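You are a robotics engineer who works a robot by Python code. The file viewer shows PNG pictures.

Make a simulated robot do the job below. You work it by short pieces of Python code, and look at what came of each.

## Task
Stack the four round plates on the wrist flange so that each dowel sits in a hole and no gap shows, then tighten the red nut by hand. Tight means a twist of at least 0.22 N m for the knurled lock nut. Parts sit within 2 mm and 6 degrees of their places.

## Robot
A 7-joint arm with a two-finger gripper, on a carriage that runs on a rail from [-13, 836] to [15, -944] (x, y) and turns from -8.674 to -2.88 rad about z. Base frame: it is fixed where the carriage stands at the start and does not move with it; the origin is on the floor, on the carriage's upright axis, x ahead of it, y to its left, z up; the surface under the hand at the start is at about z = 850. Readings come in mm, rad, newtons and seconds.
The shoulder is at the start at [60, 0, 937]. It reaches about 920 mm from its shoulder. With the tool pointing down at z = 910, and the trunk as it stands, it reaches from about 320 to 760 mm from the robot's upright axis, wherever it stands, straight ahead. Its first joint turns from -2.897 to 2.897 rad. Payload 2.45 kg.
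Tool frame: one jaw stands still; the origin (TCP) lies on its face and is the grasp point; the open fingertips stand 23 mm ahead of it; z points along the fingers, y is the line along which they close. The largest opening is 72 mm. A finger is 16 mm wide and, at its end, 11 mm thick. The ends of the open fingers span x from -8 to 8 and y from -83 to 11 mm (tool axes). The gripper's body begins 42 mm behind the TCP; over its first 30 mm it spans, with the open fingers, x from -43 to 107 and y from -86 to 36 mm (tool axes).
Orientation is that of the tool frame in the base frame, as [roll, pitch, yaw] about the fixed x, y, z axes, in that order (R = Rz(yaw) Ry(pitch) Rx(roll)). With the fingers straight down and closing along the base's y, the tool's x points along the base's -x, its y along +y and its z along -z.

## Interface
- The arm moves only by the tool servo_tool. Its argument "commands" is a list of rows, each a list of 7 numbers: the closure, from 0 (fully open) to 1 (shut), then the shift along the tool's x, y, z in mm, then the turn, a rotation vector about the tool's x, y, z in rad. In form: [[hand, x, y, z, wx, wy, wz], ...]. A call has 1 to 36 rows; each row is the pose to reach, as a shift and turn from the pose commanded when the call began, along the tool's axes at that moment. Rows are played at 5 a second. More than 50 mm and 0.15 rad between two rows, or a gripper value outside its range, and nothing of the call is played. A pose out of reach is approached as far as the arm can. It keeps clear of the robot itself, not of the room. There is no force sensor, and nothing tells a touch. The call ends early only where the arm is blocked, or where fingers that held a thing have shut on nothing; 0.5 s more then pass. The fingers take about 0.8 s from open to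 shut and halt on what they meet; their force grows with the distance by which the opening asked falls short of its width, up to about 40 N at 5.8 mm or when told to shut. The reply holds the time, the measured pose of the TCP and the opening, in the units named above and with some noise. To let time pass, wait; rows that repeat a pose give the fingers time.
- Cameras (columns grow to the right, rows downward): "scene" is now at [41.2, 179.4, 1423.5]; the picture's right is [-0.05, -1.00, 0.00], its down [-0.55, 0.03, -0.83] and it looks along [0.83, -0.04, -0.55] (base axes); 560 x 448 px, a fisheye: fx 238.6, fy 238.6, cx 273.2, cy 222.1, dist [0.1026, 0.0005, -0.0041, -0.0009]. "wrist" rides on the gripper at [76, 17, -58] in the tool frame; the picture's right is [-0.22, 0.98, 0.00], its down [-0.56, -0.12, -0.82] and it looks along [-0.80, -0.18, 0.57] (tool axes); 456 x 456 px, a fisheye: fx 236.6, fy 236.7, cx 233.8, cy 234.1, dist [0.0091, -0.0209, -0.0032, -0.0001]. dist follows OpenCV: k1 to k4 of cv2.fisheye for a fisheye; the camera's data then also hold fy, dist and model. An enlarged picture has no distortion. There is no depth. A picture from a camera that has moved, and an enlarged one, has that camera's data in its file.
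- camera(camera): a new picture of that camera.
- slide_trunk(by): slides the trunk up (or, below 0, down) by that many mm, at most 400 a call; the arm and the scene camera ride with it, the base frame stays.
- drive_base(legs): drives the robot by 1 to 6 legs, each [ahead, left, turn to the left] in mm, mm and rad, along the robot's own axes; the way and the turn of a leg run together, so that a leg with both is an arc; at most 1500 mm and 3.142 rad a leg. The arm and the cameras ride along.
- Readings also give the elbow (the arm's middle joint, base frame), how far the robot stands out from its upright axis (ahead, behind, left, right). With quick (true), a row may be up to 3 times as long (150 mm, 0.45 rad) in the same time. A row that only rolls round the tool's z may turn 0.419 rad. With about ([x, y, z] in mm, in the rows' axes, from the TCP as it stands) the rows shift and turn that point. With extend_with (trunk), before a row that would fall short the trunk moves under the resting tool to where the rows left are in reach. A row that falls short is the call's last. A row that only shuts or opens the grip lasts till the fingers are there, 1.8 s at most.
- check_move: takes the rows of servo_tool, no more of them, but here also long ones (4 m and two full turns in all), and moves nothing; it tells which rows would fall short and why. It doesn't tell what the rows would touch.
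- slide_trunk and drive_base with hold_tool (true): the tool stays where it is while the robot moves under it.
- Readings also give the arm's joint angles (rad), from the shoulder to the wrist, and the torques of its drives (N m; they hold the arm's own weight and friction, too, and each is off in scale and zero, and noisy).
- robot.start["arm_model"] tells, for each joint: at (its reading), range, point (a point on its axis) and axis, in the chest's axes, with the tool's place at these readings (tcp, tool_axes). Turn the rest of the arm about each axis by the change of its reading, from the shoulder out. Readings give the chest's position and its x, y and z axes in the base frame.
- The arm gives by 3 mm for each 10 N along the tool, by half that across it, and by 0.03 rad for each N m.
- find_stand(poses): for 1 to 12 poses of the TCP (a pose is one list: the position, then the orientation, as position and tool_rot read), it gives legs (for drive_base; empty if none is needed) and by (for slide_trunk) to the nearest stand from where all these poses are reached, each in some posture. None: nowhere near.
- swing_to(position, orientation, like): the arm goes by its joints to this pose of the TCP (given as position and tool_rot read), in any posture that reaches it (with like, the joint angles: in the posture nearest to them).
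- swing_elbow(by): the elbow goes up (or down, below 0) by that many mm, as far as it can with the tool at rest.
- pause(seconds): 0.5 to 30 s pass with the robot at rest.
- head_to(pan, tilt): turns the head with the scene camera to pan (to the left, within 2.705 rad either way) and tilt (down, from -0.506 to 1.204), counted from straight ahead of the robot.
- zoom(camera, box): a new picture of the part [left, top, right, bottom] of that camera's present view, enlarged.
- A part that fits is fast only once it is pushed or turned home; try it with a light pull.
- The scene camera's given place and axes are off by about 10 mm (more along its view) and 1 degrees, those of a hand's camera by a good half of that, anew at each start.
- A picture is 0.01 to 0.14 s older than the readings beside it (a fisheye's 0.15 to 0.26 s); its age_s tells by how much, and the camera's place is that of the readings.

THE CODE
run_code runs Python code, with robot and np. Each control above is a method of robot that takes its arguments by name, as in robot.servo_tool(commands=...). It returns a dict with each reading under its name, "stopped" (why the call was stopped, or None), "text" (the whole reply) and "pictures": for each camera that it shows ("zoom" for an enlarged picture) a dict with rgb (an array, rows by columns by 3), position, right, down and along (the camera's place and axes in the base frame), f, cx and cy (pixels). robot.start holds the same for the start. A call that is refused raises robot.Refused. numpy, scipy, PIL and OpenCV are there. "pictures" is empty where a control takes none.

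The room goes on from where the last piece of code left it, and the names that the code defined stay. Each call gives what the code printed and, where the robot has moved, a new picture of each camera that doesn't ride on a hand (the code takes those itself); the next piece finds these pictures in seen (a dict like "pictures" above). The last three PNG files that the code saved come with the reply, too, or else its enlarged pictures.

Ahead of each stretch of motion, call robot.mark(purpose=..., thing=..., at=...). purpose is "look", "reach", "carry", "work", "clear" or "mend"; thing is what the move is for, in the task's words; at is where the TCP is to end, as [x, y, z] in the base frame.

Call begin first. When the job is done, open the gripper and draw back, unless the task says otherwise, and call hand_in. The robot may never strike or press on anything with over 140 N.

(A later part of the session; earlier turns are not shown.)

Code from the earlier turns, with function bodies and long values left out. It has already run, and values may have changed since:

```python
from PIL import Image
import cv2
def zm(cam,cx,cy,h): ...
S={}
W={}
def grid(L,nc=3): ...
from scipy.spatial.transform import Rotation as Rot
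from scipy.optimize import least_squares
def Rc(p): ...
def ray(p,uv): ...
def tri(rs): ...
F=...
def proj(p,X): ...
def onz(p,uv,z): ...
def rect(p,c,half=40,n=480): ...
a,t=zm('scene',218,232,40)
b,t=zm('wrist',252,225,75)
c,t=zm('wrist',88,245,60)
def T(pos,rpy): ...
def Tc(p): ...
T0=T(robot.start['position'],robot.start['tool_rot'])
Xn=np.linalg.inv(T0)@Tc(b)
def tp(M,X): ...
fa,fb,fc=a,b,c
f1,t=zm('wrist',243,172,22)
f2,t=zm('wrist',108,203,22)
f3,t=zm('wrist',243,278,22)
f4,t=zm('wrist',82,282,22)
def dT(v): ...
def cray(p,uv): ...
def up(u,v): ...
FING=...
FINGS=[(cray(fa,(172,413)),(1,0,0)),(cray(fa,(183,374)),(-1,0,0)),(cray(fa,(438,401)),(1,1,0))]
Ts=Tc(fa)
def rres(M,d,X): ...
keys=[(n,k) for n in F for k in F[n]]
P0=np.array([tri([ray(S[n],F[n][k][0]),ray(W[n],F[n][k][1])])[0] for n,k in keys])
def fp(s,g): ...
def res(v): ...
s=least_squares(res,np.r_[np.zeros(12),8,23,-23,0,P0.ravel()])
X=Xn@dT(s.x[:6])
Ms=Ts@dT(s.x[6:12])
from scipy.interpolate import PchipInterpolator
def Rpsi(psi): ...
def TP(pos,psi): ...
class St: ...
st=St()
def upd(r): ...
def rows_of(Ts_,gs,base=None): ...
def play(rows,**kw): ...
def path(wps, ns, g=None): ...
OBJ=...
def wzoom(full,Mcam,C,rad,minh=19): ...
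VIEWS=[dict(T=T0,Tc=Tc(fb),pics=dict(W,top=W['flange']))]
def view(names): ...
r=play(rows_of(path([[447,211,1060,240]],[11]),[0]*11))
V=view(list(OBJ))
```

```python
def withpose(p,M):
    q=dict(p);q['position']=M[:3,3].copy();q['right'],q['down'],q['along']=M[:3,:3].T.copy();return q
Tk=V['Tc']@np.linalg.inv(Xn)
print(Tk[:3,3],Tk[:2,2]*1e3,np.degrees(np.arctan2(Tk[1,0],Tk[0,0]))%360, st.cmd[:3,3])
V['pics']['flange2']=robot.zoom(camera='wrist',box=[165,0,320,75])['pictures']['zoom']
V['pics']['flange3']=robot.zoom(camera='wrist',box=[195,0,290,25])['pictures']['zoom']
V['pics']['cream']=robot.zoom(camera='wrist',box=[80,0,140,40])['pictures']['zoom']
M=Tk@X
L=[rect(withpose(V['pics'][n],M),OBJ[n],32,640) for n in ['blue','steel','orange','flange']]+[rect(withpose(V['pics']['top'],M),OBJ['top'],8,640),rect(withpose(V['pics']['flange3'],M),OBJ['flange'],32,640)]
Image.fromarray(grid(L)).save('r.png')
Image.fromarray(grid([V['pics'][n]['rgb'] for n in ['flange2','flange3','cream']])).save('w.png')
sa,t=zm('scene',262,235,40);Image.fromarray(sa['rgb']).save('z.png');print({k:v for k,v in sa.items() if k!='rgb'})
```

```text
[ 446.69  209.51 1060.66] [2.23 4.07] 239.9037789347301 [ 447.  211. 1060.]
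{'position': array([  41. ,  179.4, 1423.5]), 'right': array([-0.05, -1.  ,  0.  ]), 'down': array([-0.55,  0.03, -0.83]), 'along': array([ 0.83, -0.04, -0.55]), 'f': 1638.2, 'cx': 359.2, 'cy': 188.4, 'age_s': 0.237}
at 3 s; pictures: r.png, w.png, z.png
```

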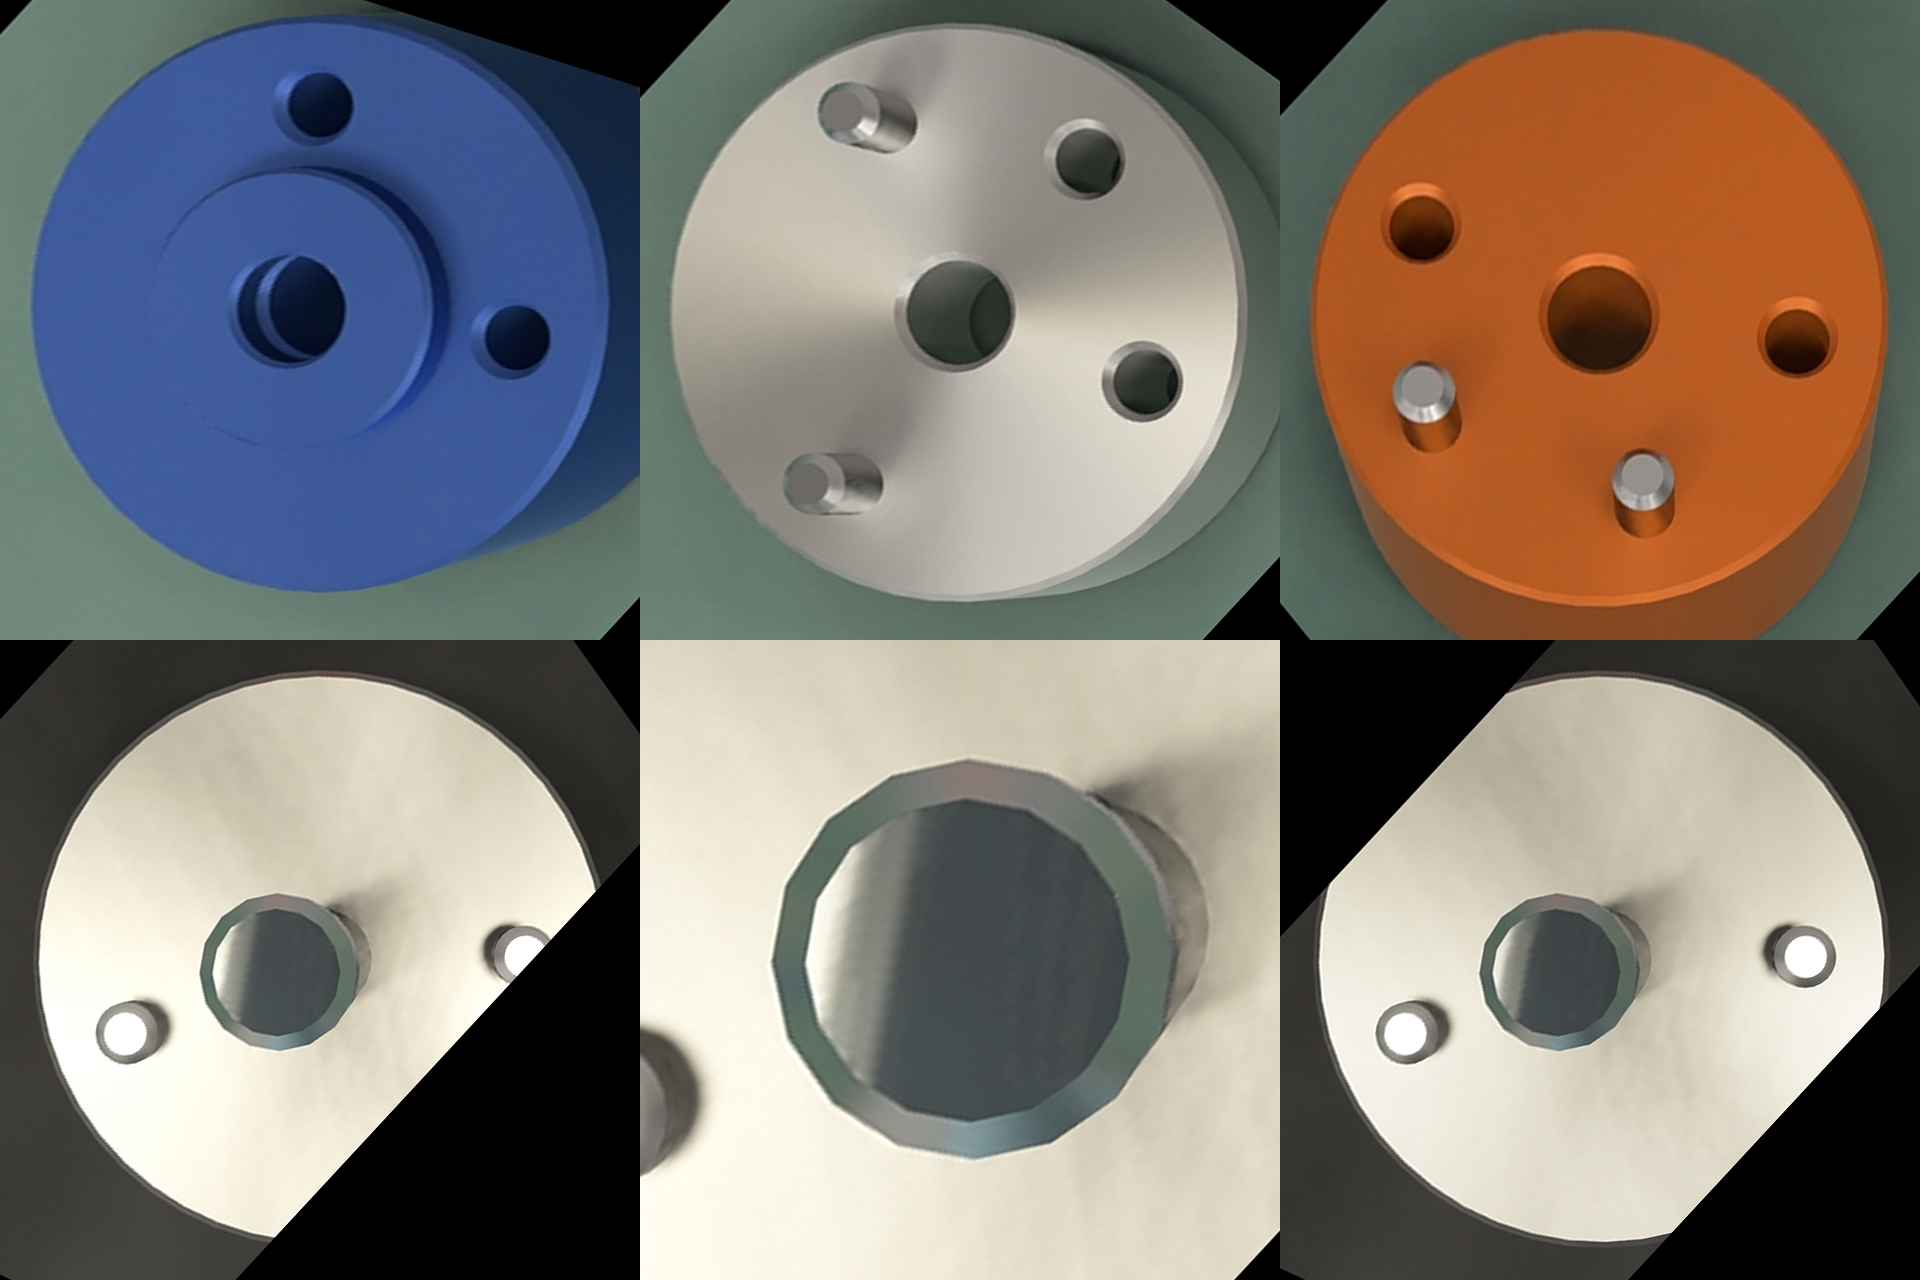

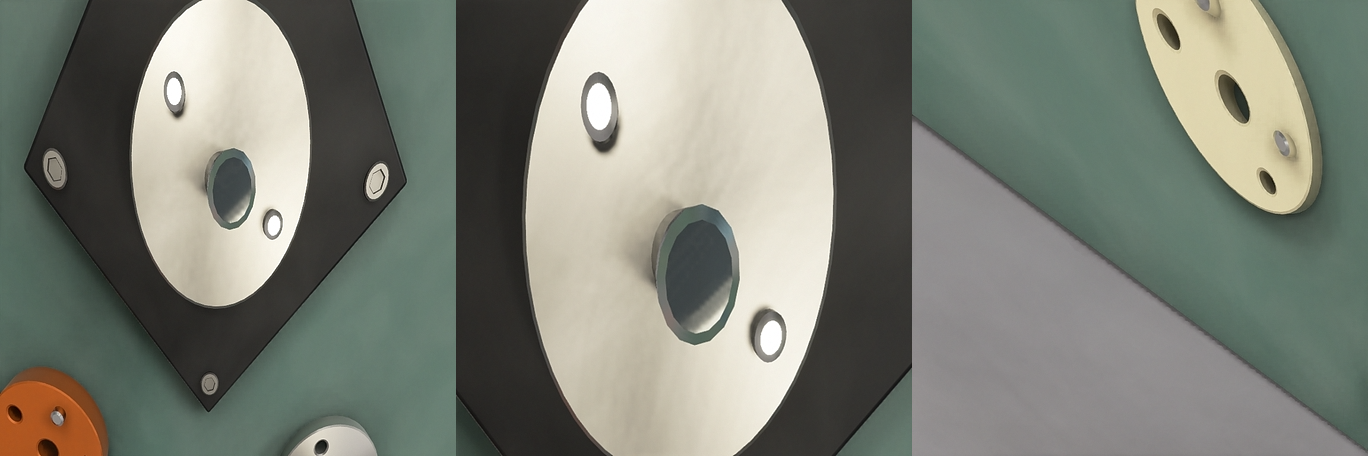

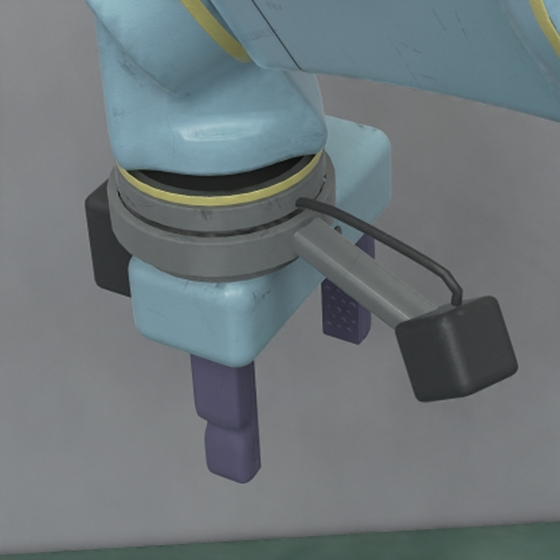

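```python
from scipy.ndimage import map_coordinates, gaussian_filter
import time
P=dict(Rp=28.7,ch=.8,rp=20.,rh=3.25,rc=5.25,hch=.75,hd=6.,rd=2.,zt=850.,Rf=28.3,hp=81.,rt=4.,hb=2.5,Rb=14.)
def setobj(n,x,y,z,th,**k):
    for a,b in dict(x=x,y=y,z=z,th=th,rx=0.,ry=0.,**k).items():P[n+'.'+a]=float(b)
setobj('orange',517.5,165.3,873.6,-16.7,do=176.7,t=23.6);setobj('steel',416.5,286.2,863.9,-75,do=160,t=14);setobj('cream',476.9,47,862.1,-19.5,do=174,t=12);setobj('blue',358.5,383,866.5,-49.6,t=16)
setobj('flange',395.4,162.2,900.5,191)
P.update(s0=160.,s1=70.,s2=130.,s3=100.)
SP=dict(flange=(None,'s0'),orange=('s0','s1'),steel=('s1','s2'),cream=('s2','s3'),blue=('s3',None))
X0=X.copy();Ms0=Ms.copy()
for i in range(6):P['X%d'%i]=0.;P['S%d'%i]=0.
P.update(g0=7.6,g1=23.,g2=-30.4,g3=0.1)
def v6(P,pre): 
    v=np.array([P.get(pre+str(i),0.) for i in range(6)]);v[3:]*=1e-3;return v
def pol(r,a): return r*np.cos(np.radians(a)),r*np.sin(np.radians(a))
def feats(n,P):
    n=n.split('_')[0];L=[]
    if n=='flange':
        L.append(('flat',0,0,P['Rf'],0,0,0));L.append(('flat',0,0,P['rt'],P['hp'],0,0))
        for s in(-1,1):L.append(('flat',*pol(P['rp'],s*P['s0']/2),P['rd'],P['hd'],0,0))
        return L
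    h,d=SP[n];c=P['hch'];ch=P['ch'];t=P[n+'.t']
    L.append(('far',0,0,P['Rp'],-ch,P['Rp']-ch,0));L.append(('near',0,0,P['Rp'],-t+ch,P['Rp']-ch,-t))
    zc=P['hb'] if n=='blue' else 0
    if n!='blue':L.append(('hole',0,0,P['rc'],zc-c,P['rc']+c,zc))
    for s in(-1,1):L.append(('hole',*pol(P['rp'],s*P[h]/2),P['rh'],-c,P['rh']+c,0))
    if d:
        for s in(-1,1):L.append(('flat',*pol(P['rp'],P[n+'.do']+s*P[d]/2),P['rd'],P['hd'],0,0))
    return L
def opose(n,P):
    M=np.eye(4);M[:3,:3]=(Rot.from_rotvec([P[n+'.rx']*1e-3,P[n+'.ry']*1e-3,0])*Rot.from_rotvec([0,0,np.radians(P[n+'.th'])])).as_matrix();M[:3,3]=[P[n+'.x'],P[n+'.y'],P[n+'.z']];return M
Xni=np.linalg.inv(Xn);FL=np.diag([1.,-1,-1,1])
def tpose(k,P): return VIEWS[k]['Tc']@Xni@dT(v6(P,'N%d_'%k))
def cpose(k,P):
    if k=='S':return Ms0@dT(v6(P,'S'))
    XX=X0@dT(v6(P,'X'))
    if k=='H':return FL@XX     # hand frame, z up
    return tpose(k,P)@XX
def fpts(f,ph,alt):
    r=np.where(alt,f[5],f[3]);z=np.where(alt,f[6],f[4]);return np.c_[f[1]+r*np.cos(ph),f[2]+r*np.sin(ph),z]
def pin(p,MC,Xo):
    q=Xo@MC[:3,:3].T+MC[:3,3];return np.c_[p['cx']+p['f']*q[:,0]/q[:,2],p['cy']+p['f']*q[:,1]/q[:,2]]
def search(k,p,n,P,w,mask=None):
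    MC=np.linalg.inv(cpose(k,P))@opose(n,P);co=np.linalg.inv(MC)[:3,3];out=[]
    if 'sm' not in p:p['sm']=gaussian_filter(p['rgb'].astype(float),(.8,.8,0))
    H,Wd=p['rgb'].shape[:2]
    for i,f in enumerate(feats(n,P)):
        N=90 if f[3]>10 else 28;ph=(np.arange(N)+.3)*2*np.pi/N
        A=fpts(f,ph,np.zeros(N,bool));v=co-A;vr=v[:,0]*np.cos(ph)+v[:,1]*np.sin(ph);vz=v[:,2]
        ok=np.ones(N,bool);alt=np.zeros(N,bool)
        if f[0]=='far':ok=vr<-.03*vz;alt=-vr>vz
        if f[0]=='near':ok=vr>.03*vz;alt=vr>vz
        if f[0]=='hole':alt=vr>vz
        A=fpts(f,ph,alt);uv=pin(p,MC,A);tg=pin(p,MC,fpts(f,ph+1e-3,alt))-uv
        nr=np.c_[tg[:,1],-tg[:,0]];nr/=np.linalg.norm(nr,axis=1)[:,None]
        sc=np.abs(((pin(p,MC,A+.1*np.c_[np.cos(ph),np.sin(ph),0*ph])-uv)*nr).sum(1))*10
        wp=np.maximum(w*sc,2.0);ss=np.linspace(-1,1,41)
        G=uv[:,None]+nr[:,None]*(wp[:,None]*ss)[...,None]
        ok&=(G.min((1,2))>2)&(G[...,0].max(1)<Wd-3)&(G[...,1].max(1)<H-3)
        def samp(G):return np.stack([map_coordinates(p['sm'][...,c],[G[...,1],G[...,0]],order=1) for c in range(3)],-1)
        g=np.linalg.norm(samp(G+nr[:,None]*.8)-samp(G-nr[:,None]*.8),axis=-1);j=g.argmax(1)
        ok&=(j>1)&(j<39)&(g.max(1)>10)
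        gw=np.maximum(g-.8*g.max(1)[:,None],0)*(abs(ss[None]-ss[j][:,None])*wp[:,None]<2);sj=(gw*ss).sum(1)/np.maximum(gw.sum(1),1e-9)
        m=uv+nr*(wp*sj)[:,None]
        if mask is not None: ok&=mask(k,p,n,f,A,m)
        dist=np.linalg.norm(v,axis=1)
        sg=np.maximum(.06*sc,.5*np.maximum(1,sc*dist/1400))
        if ok.sum()>3:out.append((i,ph[ok],alt[ok],m[ok],nr[ok],sg[ok]))
    return (k,p,n,out)
def eres(E,P):
    r=[];cp={};op={};fs={}
    for k,p,n,out in E:
        if k not in cp:cp[k]=np.linalg.inv(cpose(k,P))
        if n not in op:op[n]=opose(n,P);fs[n]=feats(n,P)
        MC=cp[k]@op[n]
        for i,ph,alt,m,nr,sg in out:r.append(((pin(p,MC,fpts(fs[n][i],ph,alt))-m)*nr).sum(1)/sg)
    return np.concatenate(r)
def fit(obs,free,prior,ws=(1.,.5,.3),mask=None,P=P):
    for w in ws:
        E=[search(k,p,n,P,w,mask) for k,p,n in obs]
        def f(v):
            Q=dict(P);Q.update(zip(free,v));e=eres(E,Q)
            return np.r_[.4*np.sign(e)*np.sqrt(2.25*np.log1p(e*e/2.25)),prior(Q)]
        x0=np.array([P.get(a,0.) for a in free])
        s=least_squares(lambda d:f(x0+d-1),np.ones(len(free)),diff_step=1e-5,max_nfev=12,x_scale='jac');P.update(zip(free,map(float,x0+s.x-1)))
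    e=eres(E,P);print('n',len(e),'med|e| %.2f'%np.median(abs(e)),'out %.2f'%(abs(e)>3).mean())
    sd=np.sqrt(np.diag(np.linalg.pinv(s.jac.T@s.jac)));return E,dict(zip(free,sd))
def overlay(E,P,sc=1.3):
    L=[]
    for k,p,n,out in E:
        z=600/p['rgb'].shape[0];im=cv2.resize(p['rgb'],(600,600),interpolation=cv2.INTER_CUBIC);MC=np.linalg.inv(cpose(k,P))@opose(n,P);fs=feats(n,P)
        for i,ph,alt,m,nr,sg in out:
            for a,b in zip(pin(p,MC,fpts(fs[i],ph,alt)),m):
                cv2.circle(im,tuple(int(x) for x in ((b+.5)*z-.5)*16),20,(255,0,255),-1,cv2.LINE_AA,4);cv2.circle(im,tuple(int(x) for x in ((a+.5)*z-.5)*16),14,(0,255,0),-1,cv2.LINE_AA,4)
        L.append(im)
    return L
PL=['orange','steel','cream','blue']
OBS=[('S',S[n],n) for n in PL+['flange']]+[(0,W[n],n) for n in PL+['flange']]+[(1,V['pics'][n],n) for n in PL]+[(1,V['pics']['flange3'],'flange')]
def gprior(Q):
    XX=X0@dT(v6(Q,'X'));g=[Q['g%d'%i] for i in range(4)];MS=cpose('S',Q)
    r=[[(g[0]-8)/.4,(g[1]-23)/.3,g[3]/.3],v6(Q,'X')/[3,3,3,.01,.01,.01],v6(Q,'S')/[8,8,8,.013,.013,.013]]
    for d,s in FING:r.append(rres(XX,d,fp(s,g))/.12)
    for d,s in FINGS:r.append(rres(MS,d,tp(tpose(0,Q),fp(s,g))[0])/.7)
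    for k in range(len(VIEWS)):r.append(v6(Q,'N%d_'%k)/NS)
    for n in PL:r.append([(Q[n+'.z']-Q[n+'.t']-Q['zt'])/.05])
    return np.concatenate(r)
NS=np.array([.2,.2,.2,.001,.001,.001])
def gfree(): return ['Rp','rp','rh','rc','hd','rd','zt','Rf','hp','rt','s0','s1','s2','s3','g0','g1','g2','g3']+[a+str(i) for a in ['X','S']+['N%d_'%k for k in sorted({o[0] for o in OBS if isinstance(o[0],int)})] for i in range(6)]+[n+'.'+a for n in PL+['flange'] for a in ['x','y','z','th','do','t'] if n+'.'+a in P]
def show(sd): print('; '.join('%s %.2f±%.2f'%(k,P[k],v) for k,v in sd.items()))
t0=time.time();E,sd=fit(OBS,gfree(),gprior);show(sd);print(time.time()-t0)
L=overlay(E,P);Image.fromarray(grid(L[4:10],3)).save('a.png');Image.fromarray(grid(L[10:]+[L[0]],3)).save('b.png')
print(X0@dT(v6(P,'X')))
```

```text
n 2662 med|e| 0.34 out 0.01
Rp 28.84±0.06; rp 19.94±0.04; rh 3.28±0.02; rc 5.27±0.03; hd 6.84±0.07; rd 2.88±0.02; zt 850.19±0.60; Rf 28.22±0.06; hp 82.19±0.22; rt 3.96±0.03; s0 159.95±0.23; s1 69.97±0.21; s2 130.32±0.28; s3 99.86±0.27; g0 7.58±0.07; g1 23.00±0.30; g2 -30.47±0.40; g3 0.11±0.18; X0 0.00±0.28; X1 0.19±0.30; X2 -0.08±0.52; X3 1.07±0.84; X4 0.20±1.68; X5 0.17±1.07; S0 0.97±0.92; S1 -0.67±0.68; S2 0.66±1.21; S3 -1.02±0.97; S4 -0.93±1.70; S5 1.16±1.23; N0_0 -0.18±0.18; N0_1 -0.11±0.19; N0_2 -0.25±0.18; N0_3 -0.08±0.76; N0_4 -0.71±0.76; N0_5 1.17±0.71; N1_0 -0.01±0.19; N1_1 0.21±0.19; N1_2 0.25±0.18; N1_3 0.18±0.72; N1_4 0.86±0.76; N1_5 -1.38±0.71; orange.x 517.17±0.39; orange.y 165.27±0.28; orange.z 874.20±0.57; orange.th -16.70±0.17; orange.do 175.03±0.20; orange.t 24.00±0.12; steel.x 416.51±0.33; steel.y 285.99±0.21; steel.z 864.24±0.57; steel.th -75.42±0.19; steel.do 160.18±0.24; steel.t 14.04±0.13; cream.x 476.57±0.55; cream.y 47.10±0.42; cream.z 863.25±0.59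; cream.th -19.01±0.21; cream.do 174.94±0.28; cream.t 13.07±0.12; blue.x 358.80±0.42; blue.y 383.09±0.37; blue.z 866.47±0.58; blue.th -49.83±0.19; blue.t 16.29±0.12; flange.x 395.17±0.40; flange.y 161.95±0.23; flange.z 900.27±0.52; flange.th 190.65±0.18
8.476716756820679
[[ -0.22  -0.56  -0.8   72.14]
 [  0.98  -0.12  -0.18  14.77]
 [  0.    -0.82   0.57 -61.46]
 [  0.     0.     0.     1.  ]]
at 3 s; pictures: a.png, b.png
```

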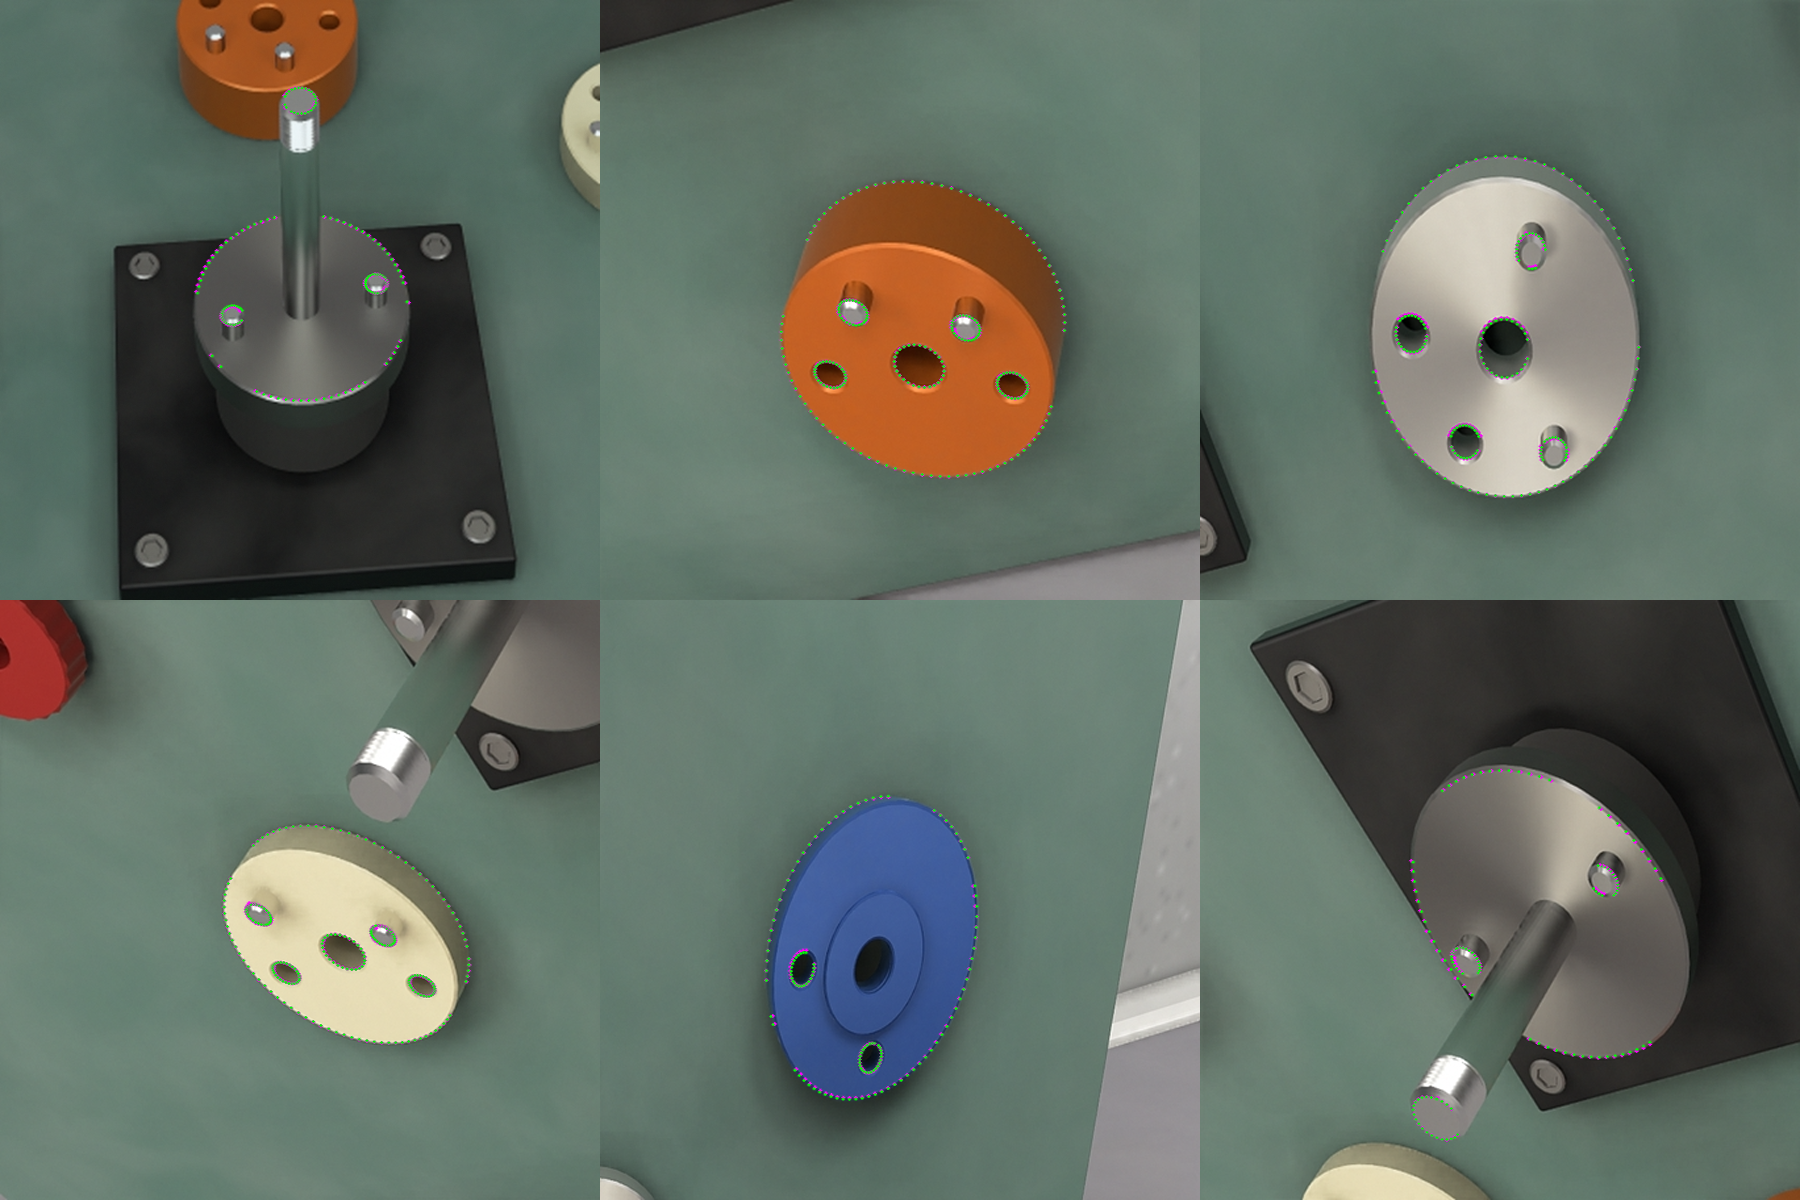

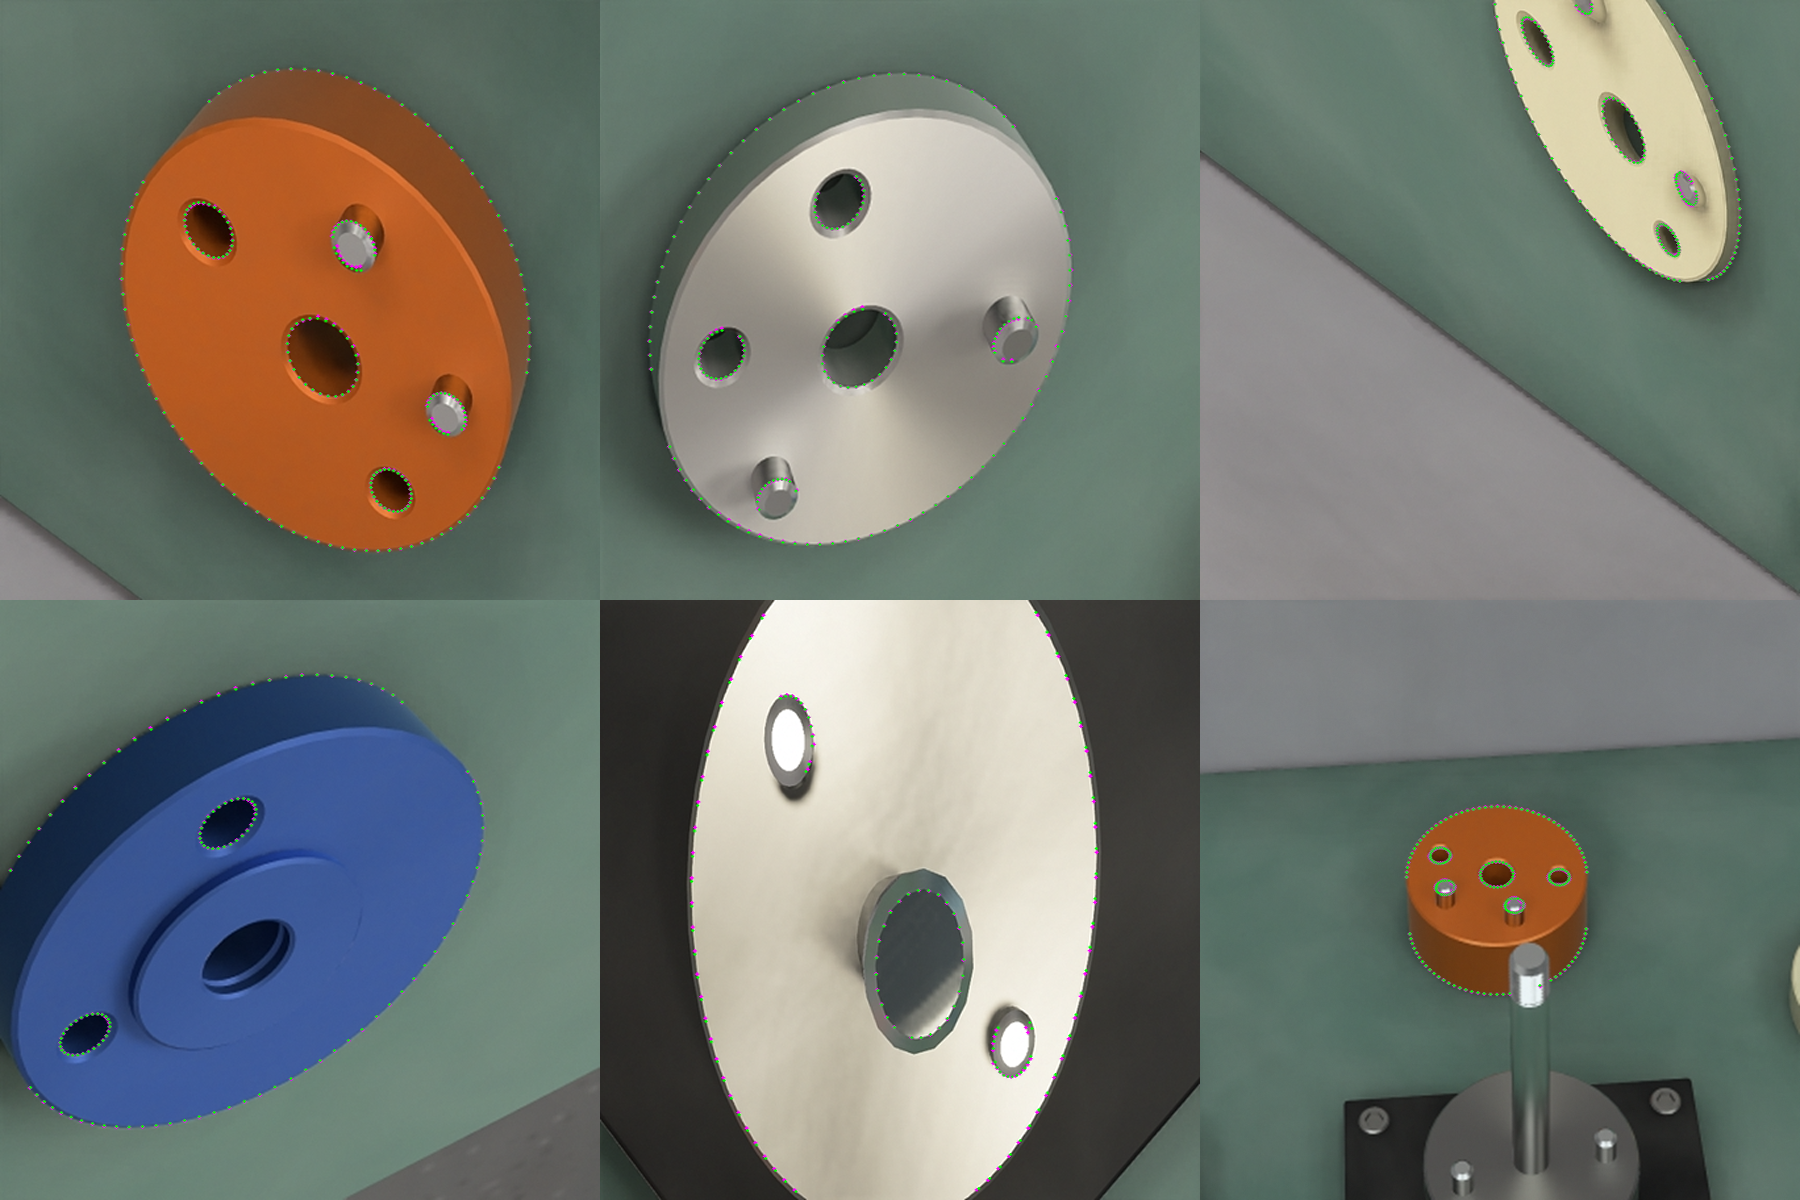

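```python
def upd(r):
    st.r=r;st.Tr=T(r['position'],r['tool_rot'])
    st.full=robot.camera(camera='wrist')['pictures']['wrist'];st.T=Tc(st.full)@Xni
    st.log.append(dict(r={k:v for k,v in r.items() if k!='pictures'},T=st.T.copy(),cmd=st.cmd.copy()))
    p=np.degrees(np.arctan2(st.T[1,0],st.T[0,0]));st.psi=p%360
    print('t',r['clock'],'pos',st.T[:3,3],'read',r['position'],'cmd',st.cmd[:3,3],'psi %.2f'%st.psi,'tilt',st.T[:2,2]*1e3,'cmdtilt',st.cmd[:2,2]*1e3,'w',r['width'],'stopped',r['stopped'])
    print('  q',r['joint angles'],'tau',r['joint torques'])
X=X0@dT(v6(P,'X'))
for n in PL+['flange']:OBJ[n]=[P[n+'.'+a] for a in 'xyz']
OBJ['top']=[P['flange.x'],P['flange.y'],P['flange.z']+P['hp']]
def grasp_xy(n,psi,gap,R=29.): return (np.array(OBJ[n])+Rpsi(psi)[:,1]*(R+gap))[:2]
robot.mark(purpose='reach',thing='orange plate',at=[488,165,891])
r=play(rows_of(path([[*grasp_xy('orange',270,3.5),910,270]],[9]),[0]*9))
V=view(['orange','steel','blue','flange','top'])
```

```text
max step 26.6 0.087
t 5.0 pos [483.49 164.68 910.63] read [484.0, 166.9, 908.7] cmd [483.5  166.71 910.5 ] psi 270.27 tilt [-7.99 -3.31] cmdtilt [-3.25 -0.44] w 71.9 stopped None
  q [-0.332, 0.419, 0.054, 1.934, -0.276, 0.932, -1.421] tau [-0.23, -19.02, -2.03, -8.62, 0.14, -0.1, 0.0]
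view 2 ['orange', 'steel', 'blue', 'flange'] cam-vs-reading [0. 0. 0.] [-0.  0.  0.]
at 5 s; pictures: scene, w.png
```

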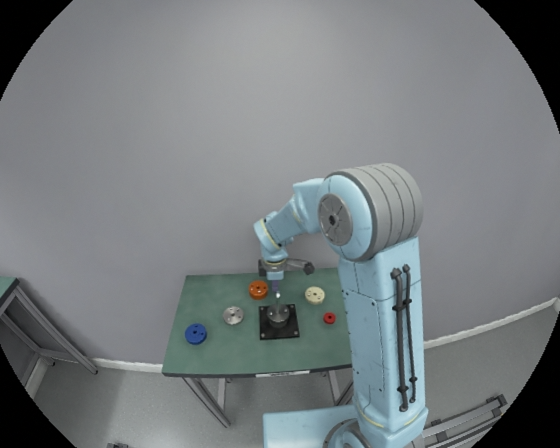

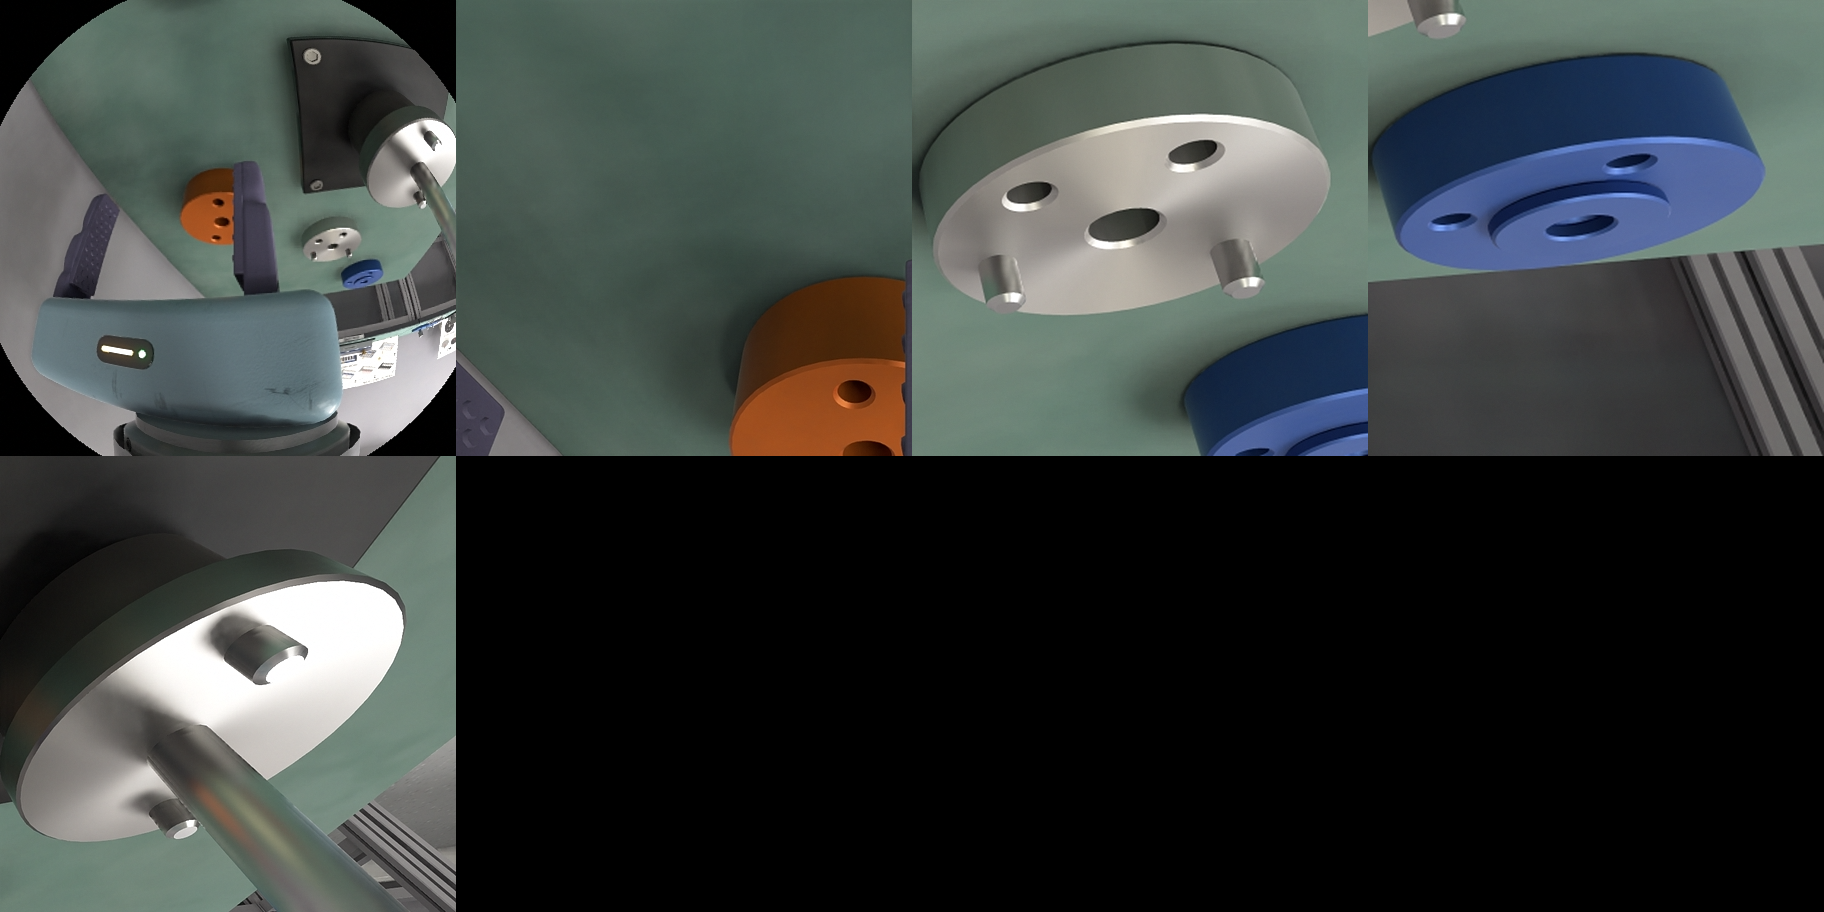

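```python
S2={}
for n,(x,y) in dict(blue=(196,334),steel=(233,315),orange=(258,289),cream=(315,295),flange=(278,311),nut=(329,318)).items():
    S2[n],t=zm('scene',x,y,22)
print(S2['blue']['position'])
Image.fromarray(grid([s['rgb'] for s in S2.values()])).save('z.png')
V['pics']['orange'],t=zm('wrist',218,206,46)
Image.fromarray(np.hstack([rect(withpose(S2['orange'],cpose('S',P)),[505,210,874.2],50,600),rect(withpose(V['pics']['orange'],cpose(2,P)),[505,210,874.2],50,600)])).save('r.png')
```

```text
[  41.2  179.5 1423.5]
at 5 s; pictures: z.png, r.png
```

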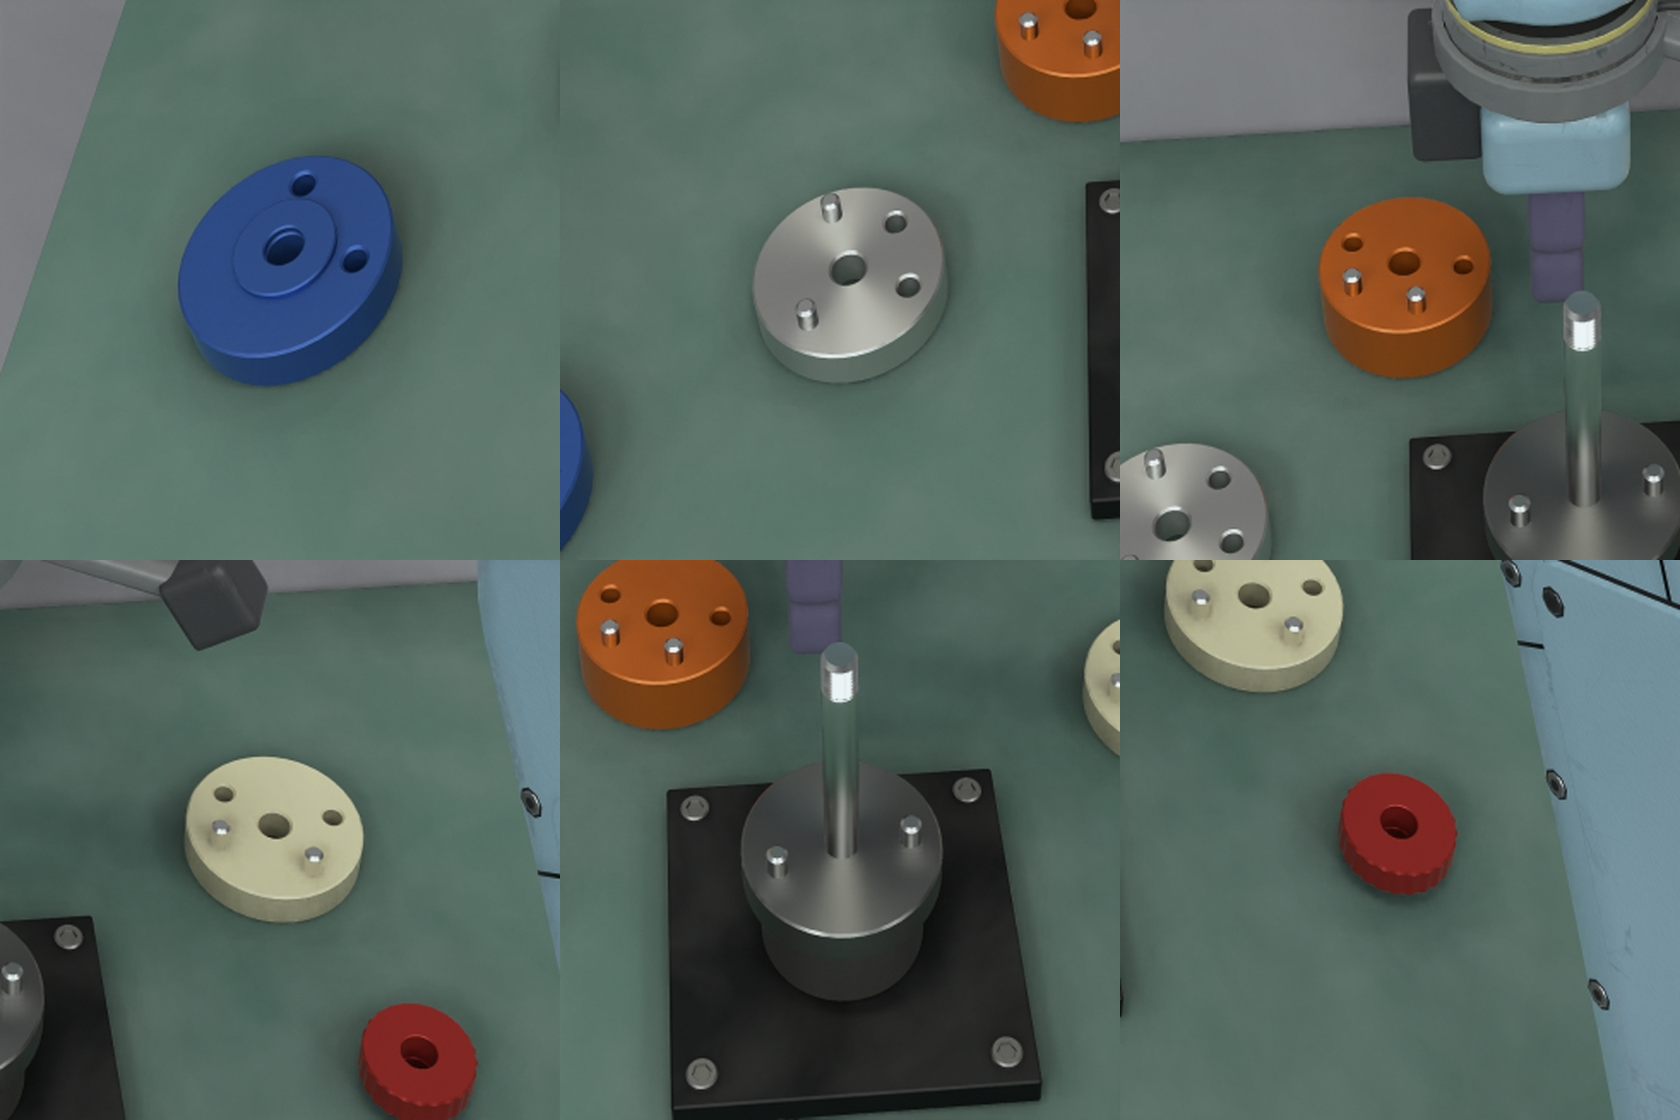

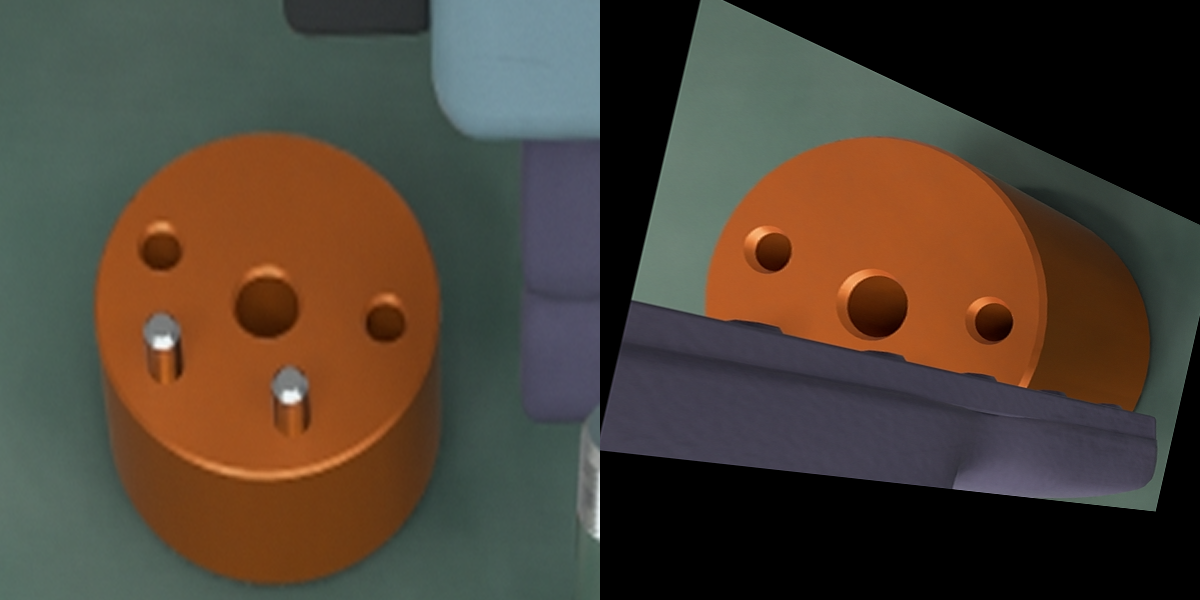

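```python
import inspect, itertools
def feats(n,P):
    n=n.split('_')[0];L=[]
    dw=lambda a:('cap',*pol(P['rp'],a),P['rd'],P['hd'],P['rd']-1,P['hd']+1)
    if n=='flange':
        L.append(('flat',0,0,P['Rf'],0,0,0));L.append(('flat',0,0,P['rt'],P['hp'],0,0))
        for s in(-1,1):L.append(dw(s*P['s0']/2))
        return L
    h,d=SP[n];c=P['hch'];ch=P['ch'];t=P[n+'.t']
    L.append(('far',0,0,P['Rp'],-ch,P['Rp']-ch,0));L.append(('near',0,0,P['Rp'],-t+ch,P['Rp']-ch,-t))
    if n!='blue':L.append(('hole',0,0,P['rc'],-c,P['rc']+c,0))
    for s in(-1,1):L.append(('hole',*pol(P['rp'],s*P[h]/2),P['rh'],-c,P['rh']+c,0))
    if d:
        for s in(-1,1):L.append(dw(P[n+'.do']+s*P[d]/2))
    return L
def search(k,p,n,P,w,mask=None):
    MC=np.linalg.inv(cpose(k,P))@opose(n,P);co=np.linalg.inv(MC)[:3,3];out=[]
    if 'sm' not in p:p['sm']=gaussian_filter(p['rgb'].astype(float),(.8,.8,0))
    H,Wd=p['rgb'].shape[:2]
    XX=X0@dT(v6(P,'X'))
    for i,f in enumerate(feats(n,P)):
        N=90 if f[3]>10 else 28;ph=(np.arange(N)+.3)*2*np.pi/N
        A=fpts(f,ph,np.zeros(N,bool));v=co-A;vr=v[:,0]*np.cos(ph)+v[:,1]*np.sin(ph);vz=v[:,2]
        ok=np.ones(N,bool);alt=np.zeros(N,bool)
        if f[0]=='far':ok=vr<-.03*vz;alt=-vr>vz
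        if f[0]=='cap':alt=-vr>vz
        if f[0]=='near':ok=vr>.03*vz;alt=vr>vz
        if f[0]=='hole':alt=vr>vz
        A=fpts(f,ph,alt);uv=pin(p,MC,A);tg=pin(p,MC,fpts(f,ph+1e-3,alt))-uv
        nr=np.c_[tg[:,1],-tg[:,0]];nr/=np.linalg.norm(nr,axis=1)[:,None]
        sc=np.abs(((pin(p,MC,A+.1*np.c_[np.cos(ph),np.sin(ph),0*ph])-uv)*nr).sum(1))*10
        sc=np.hypot(sc,((pin(p,MC,A+[0,0,.1])-uv)*nr).sum(1)*10)
        wp=np.maximum(w*sc,2.0);ss=np.linspace(-1,1,61)
        G=uv[:,None]+nr[:,None]*(wp[:,None]*ss)[...,None]
        ok&=(G.min((1,2))>2)&(G[...,0].max(1)<Wd-3)&(G[...,1].max(1)<H-3)
        def samp(G):return np.stack([map_coordinates(p['sm'][...,c],[G[...,1],G[...,0]],order=1) for c in range(3)],-1)
        g=np.linalg.norm(samp(G+nr[:,None]*.8)-samp(G-nr[:,None]*.8),axis=-1);j=g.argmax(1)
        ok&=(j>1)&(j<59)&(g.max(1)>10)
        gw=np.maximum(g-.8*g.max(1)[:,None],0)*(abs(ss[None]-ss[j][:,None])*wp[:,None]<2);sj=(gw*ss).sum(1)/np.maximum(gw.sum(1),1e-9)
        m=uv+nr*(wp*sj)[:,None]
        if k!='S':
            At=tp(XX@MC,A);o=XX[:3,3];d=At-o
            for lo,hi in(([-8.5,-1.2,-42],[8.5,13,23.5]),([-21,-86,-72],[21,36,-41])):
                t1=(np.array(lo)-o)/d;t2=(np.array(hi)-o)/d;tn=np.minimum(t1,t2).max(1);tf=np.maximum(t1,t2).min(1)
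                ok&=~((tn<tf)&(tn<1))
        if mask is not None: ok&=mask(k,p,n,f,A,m)
        dist=np.linalg.norm(v,axis=1)
        sg=np.maximum(.06*sc,.5*np.maximum(1,sc*dist/1400))
        if ok.sum()>3:out.append((i,ph[ok],alt[ok],m[ok],nr[ok],sg[ok]))
    return (k,p,n,out)
setobj('orange_2',504.5,215,874.2,-18)
new=[('S',S2['orange'],'orange_2'),(2,V['pics']['orange'],'orange_2')]+[(2,V['pics'][n],n) for n in ['steel','blue','flange']]
OBS+=new
def gprior2(Q): return np.r_[gprior(Q),(Q['orange_2.z']-Q['orange.z'])/.02]
ex=['orange_2.'+a for a in['x','y','z','th']]+['ch','hch']
E,sd=fit(OBS,gfree()+ex,gprior2,ws=(.7,.4,.3));show(sd)
L=overlay(E[-5:],P);Image.fromarray(grid(L,3)).save('a.png')
X=X0@dT(v6(P,'X'));print(X)
```

```text
n 3493 med|e| 0.27 out 0.01
Rp 28.88±0.04; rp 20.00±0.03; rh 3.27±0.01; rc 5.27±0.02; hd 6.95±0.05; rd 3.00±0.01; zt 849.90±0.43; Rf 28.30±0.04; hp 82.44±0.17; rt 3.97±0.03; s0 159.90±0.16; s1 69.95±0.17; s2 129.91±0.23; s3 99.88±0.26; g0 7.65±0.07; g1 23.01±0.30; g2 -30.93±0.37; g3 0.42±0.15; X0 0.31±0.25; X1 0.32±0.29; X2 -1.10±0.42; X3 0.29±0.70; X4 0.07±1.48; X5 0.61±0.97; S0 1.32±0.86; S1 -0.27±0.65; S2 -1.75±0.88; S3 -0.02±0.90; S4 -1.10±1.50; S5 1.79±1.12; N0_0 0.05±0.17; N0_1 -0.08±0.19; N0_2 -0.25±0.18; N0_3 0.21±0.70; N0_4 -0.15±0.68; N0_5 1.23±0.61; N1_0 -0.17±0.13; N1_1 0.16±0.13; N1_2 0.52±0.13; N1_3 0.34±0.62; N1_4 1.09±0.66; N1_5 -1.48±0.60; N2_0 0.15±0.16; N2_1 -0.10±0.16; N2_2 -0.28±0.18; N2_3 -0.70±0.69; N2_4 -0.94±0.67; N2_5 0.48±0.64; orange.x 517.00±0.26; orange.y 165.17±0.22; orange.z 874.01±0.42; orange.th -16.73±0.16; orange.do 174.99±0.19; orange.t 24.12±0.13; steel.x 416.04±0.24; steel.y 286.26±0.18; steel.z 864.10±0.42; steel.th -75.35±0.15; steel.do 159.97±0.18; steel.t 14.17±0.12; cream.x 476.20±0.42; cream.y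 46.67±0.28; cream.z 862.98±0.44; cream.th -19.08±0.21; cream.do 174.97±0.29; cream.t 13.09±0.16; blue.x 358.20±0.34; blue.y 383.72±0.29; blue.z 866.18±0.43; blue.th -49.71±0.18; blue.t 16.30±0.12; flange.x 394.61±0.31; flange.y 161.83±0.19; flange.z 899.94±0.41; flange.th 190.97±0.13; orange_2.x 504.32±0.22; orange_2.y 215.56±0.19; orange_2.z 874.01±0.42; orange_2.th -17.79±0.15; ch 0.69±0.08; hch 0.88±0.06
[[ -0.22  -0.56  -0.8   72.83]
 [  0.98  -0.12  -0.18  15.24]
 [  0.    -0.82   0.57 -62.15]
 [  0.     0.     0.     1.  ]]
at 5 s; pictures: a.png
```

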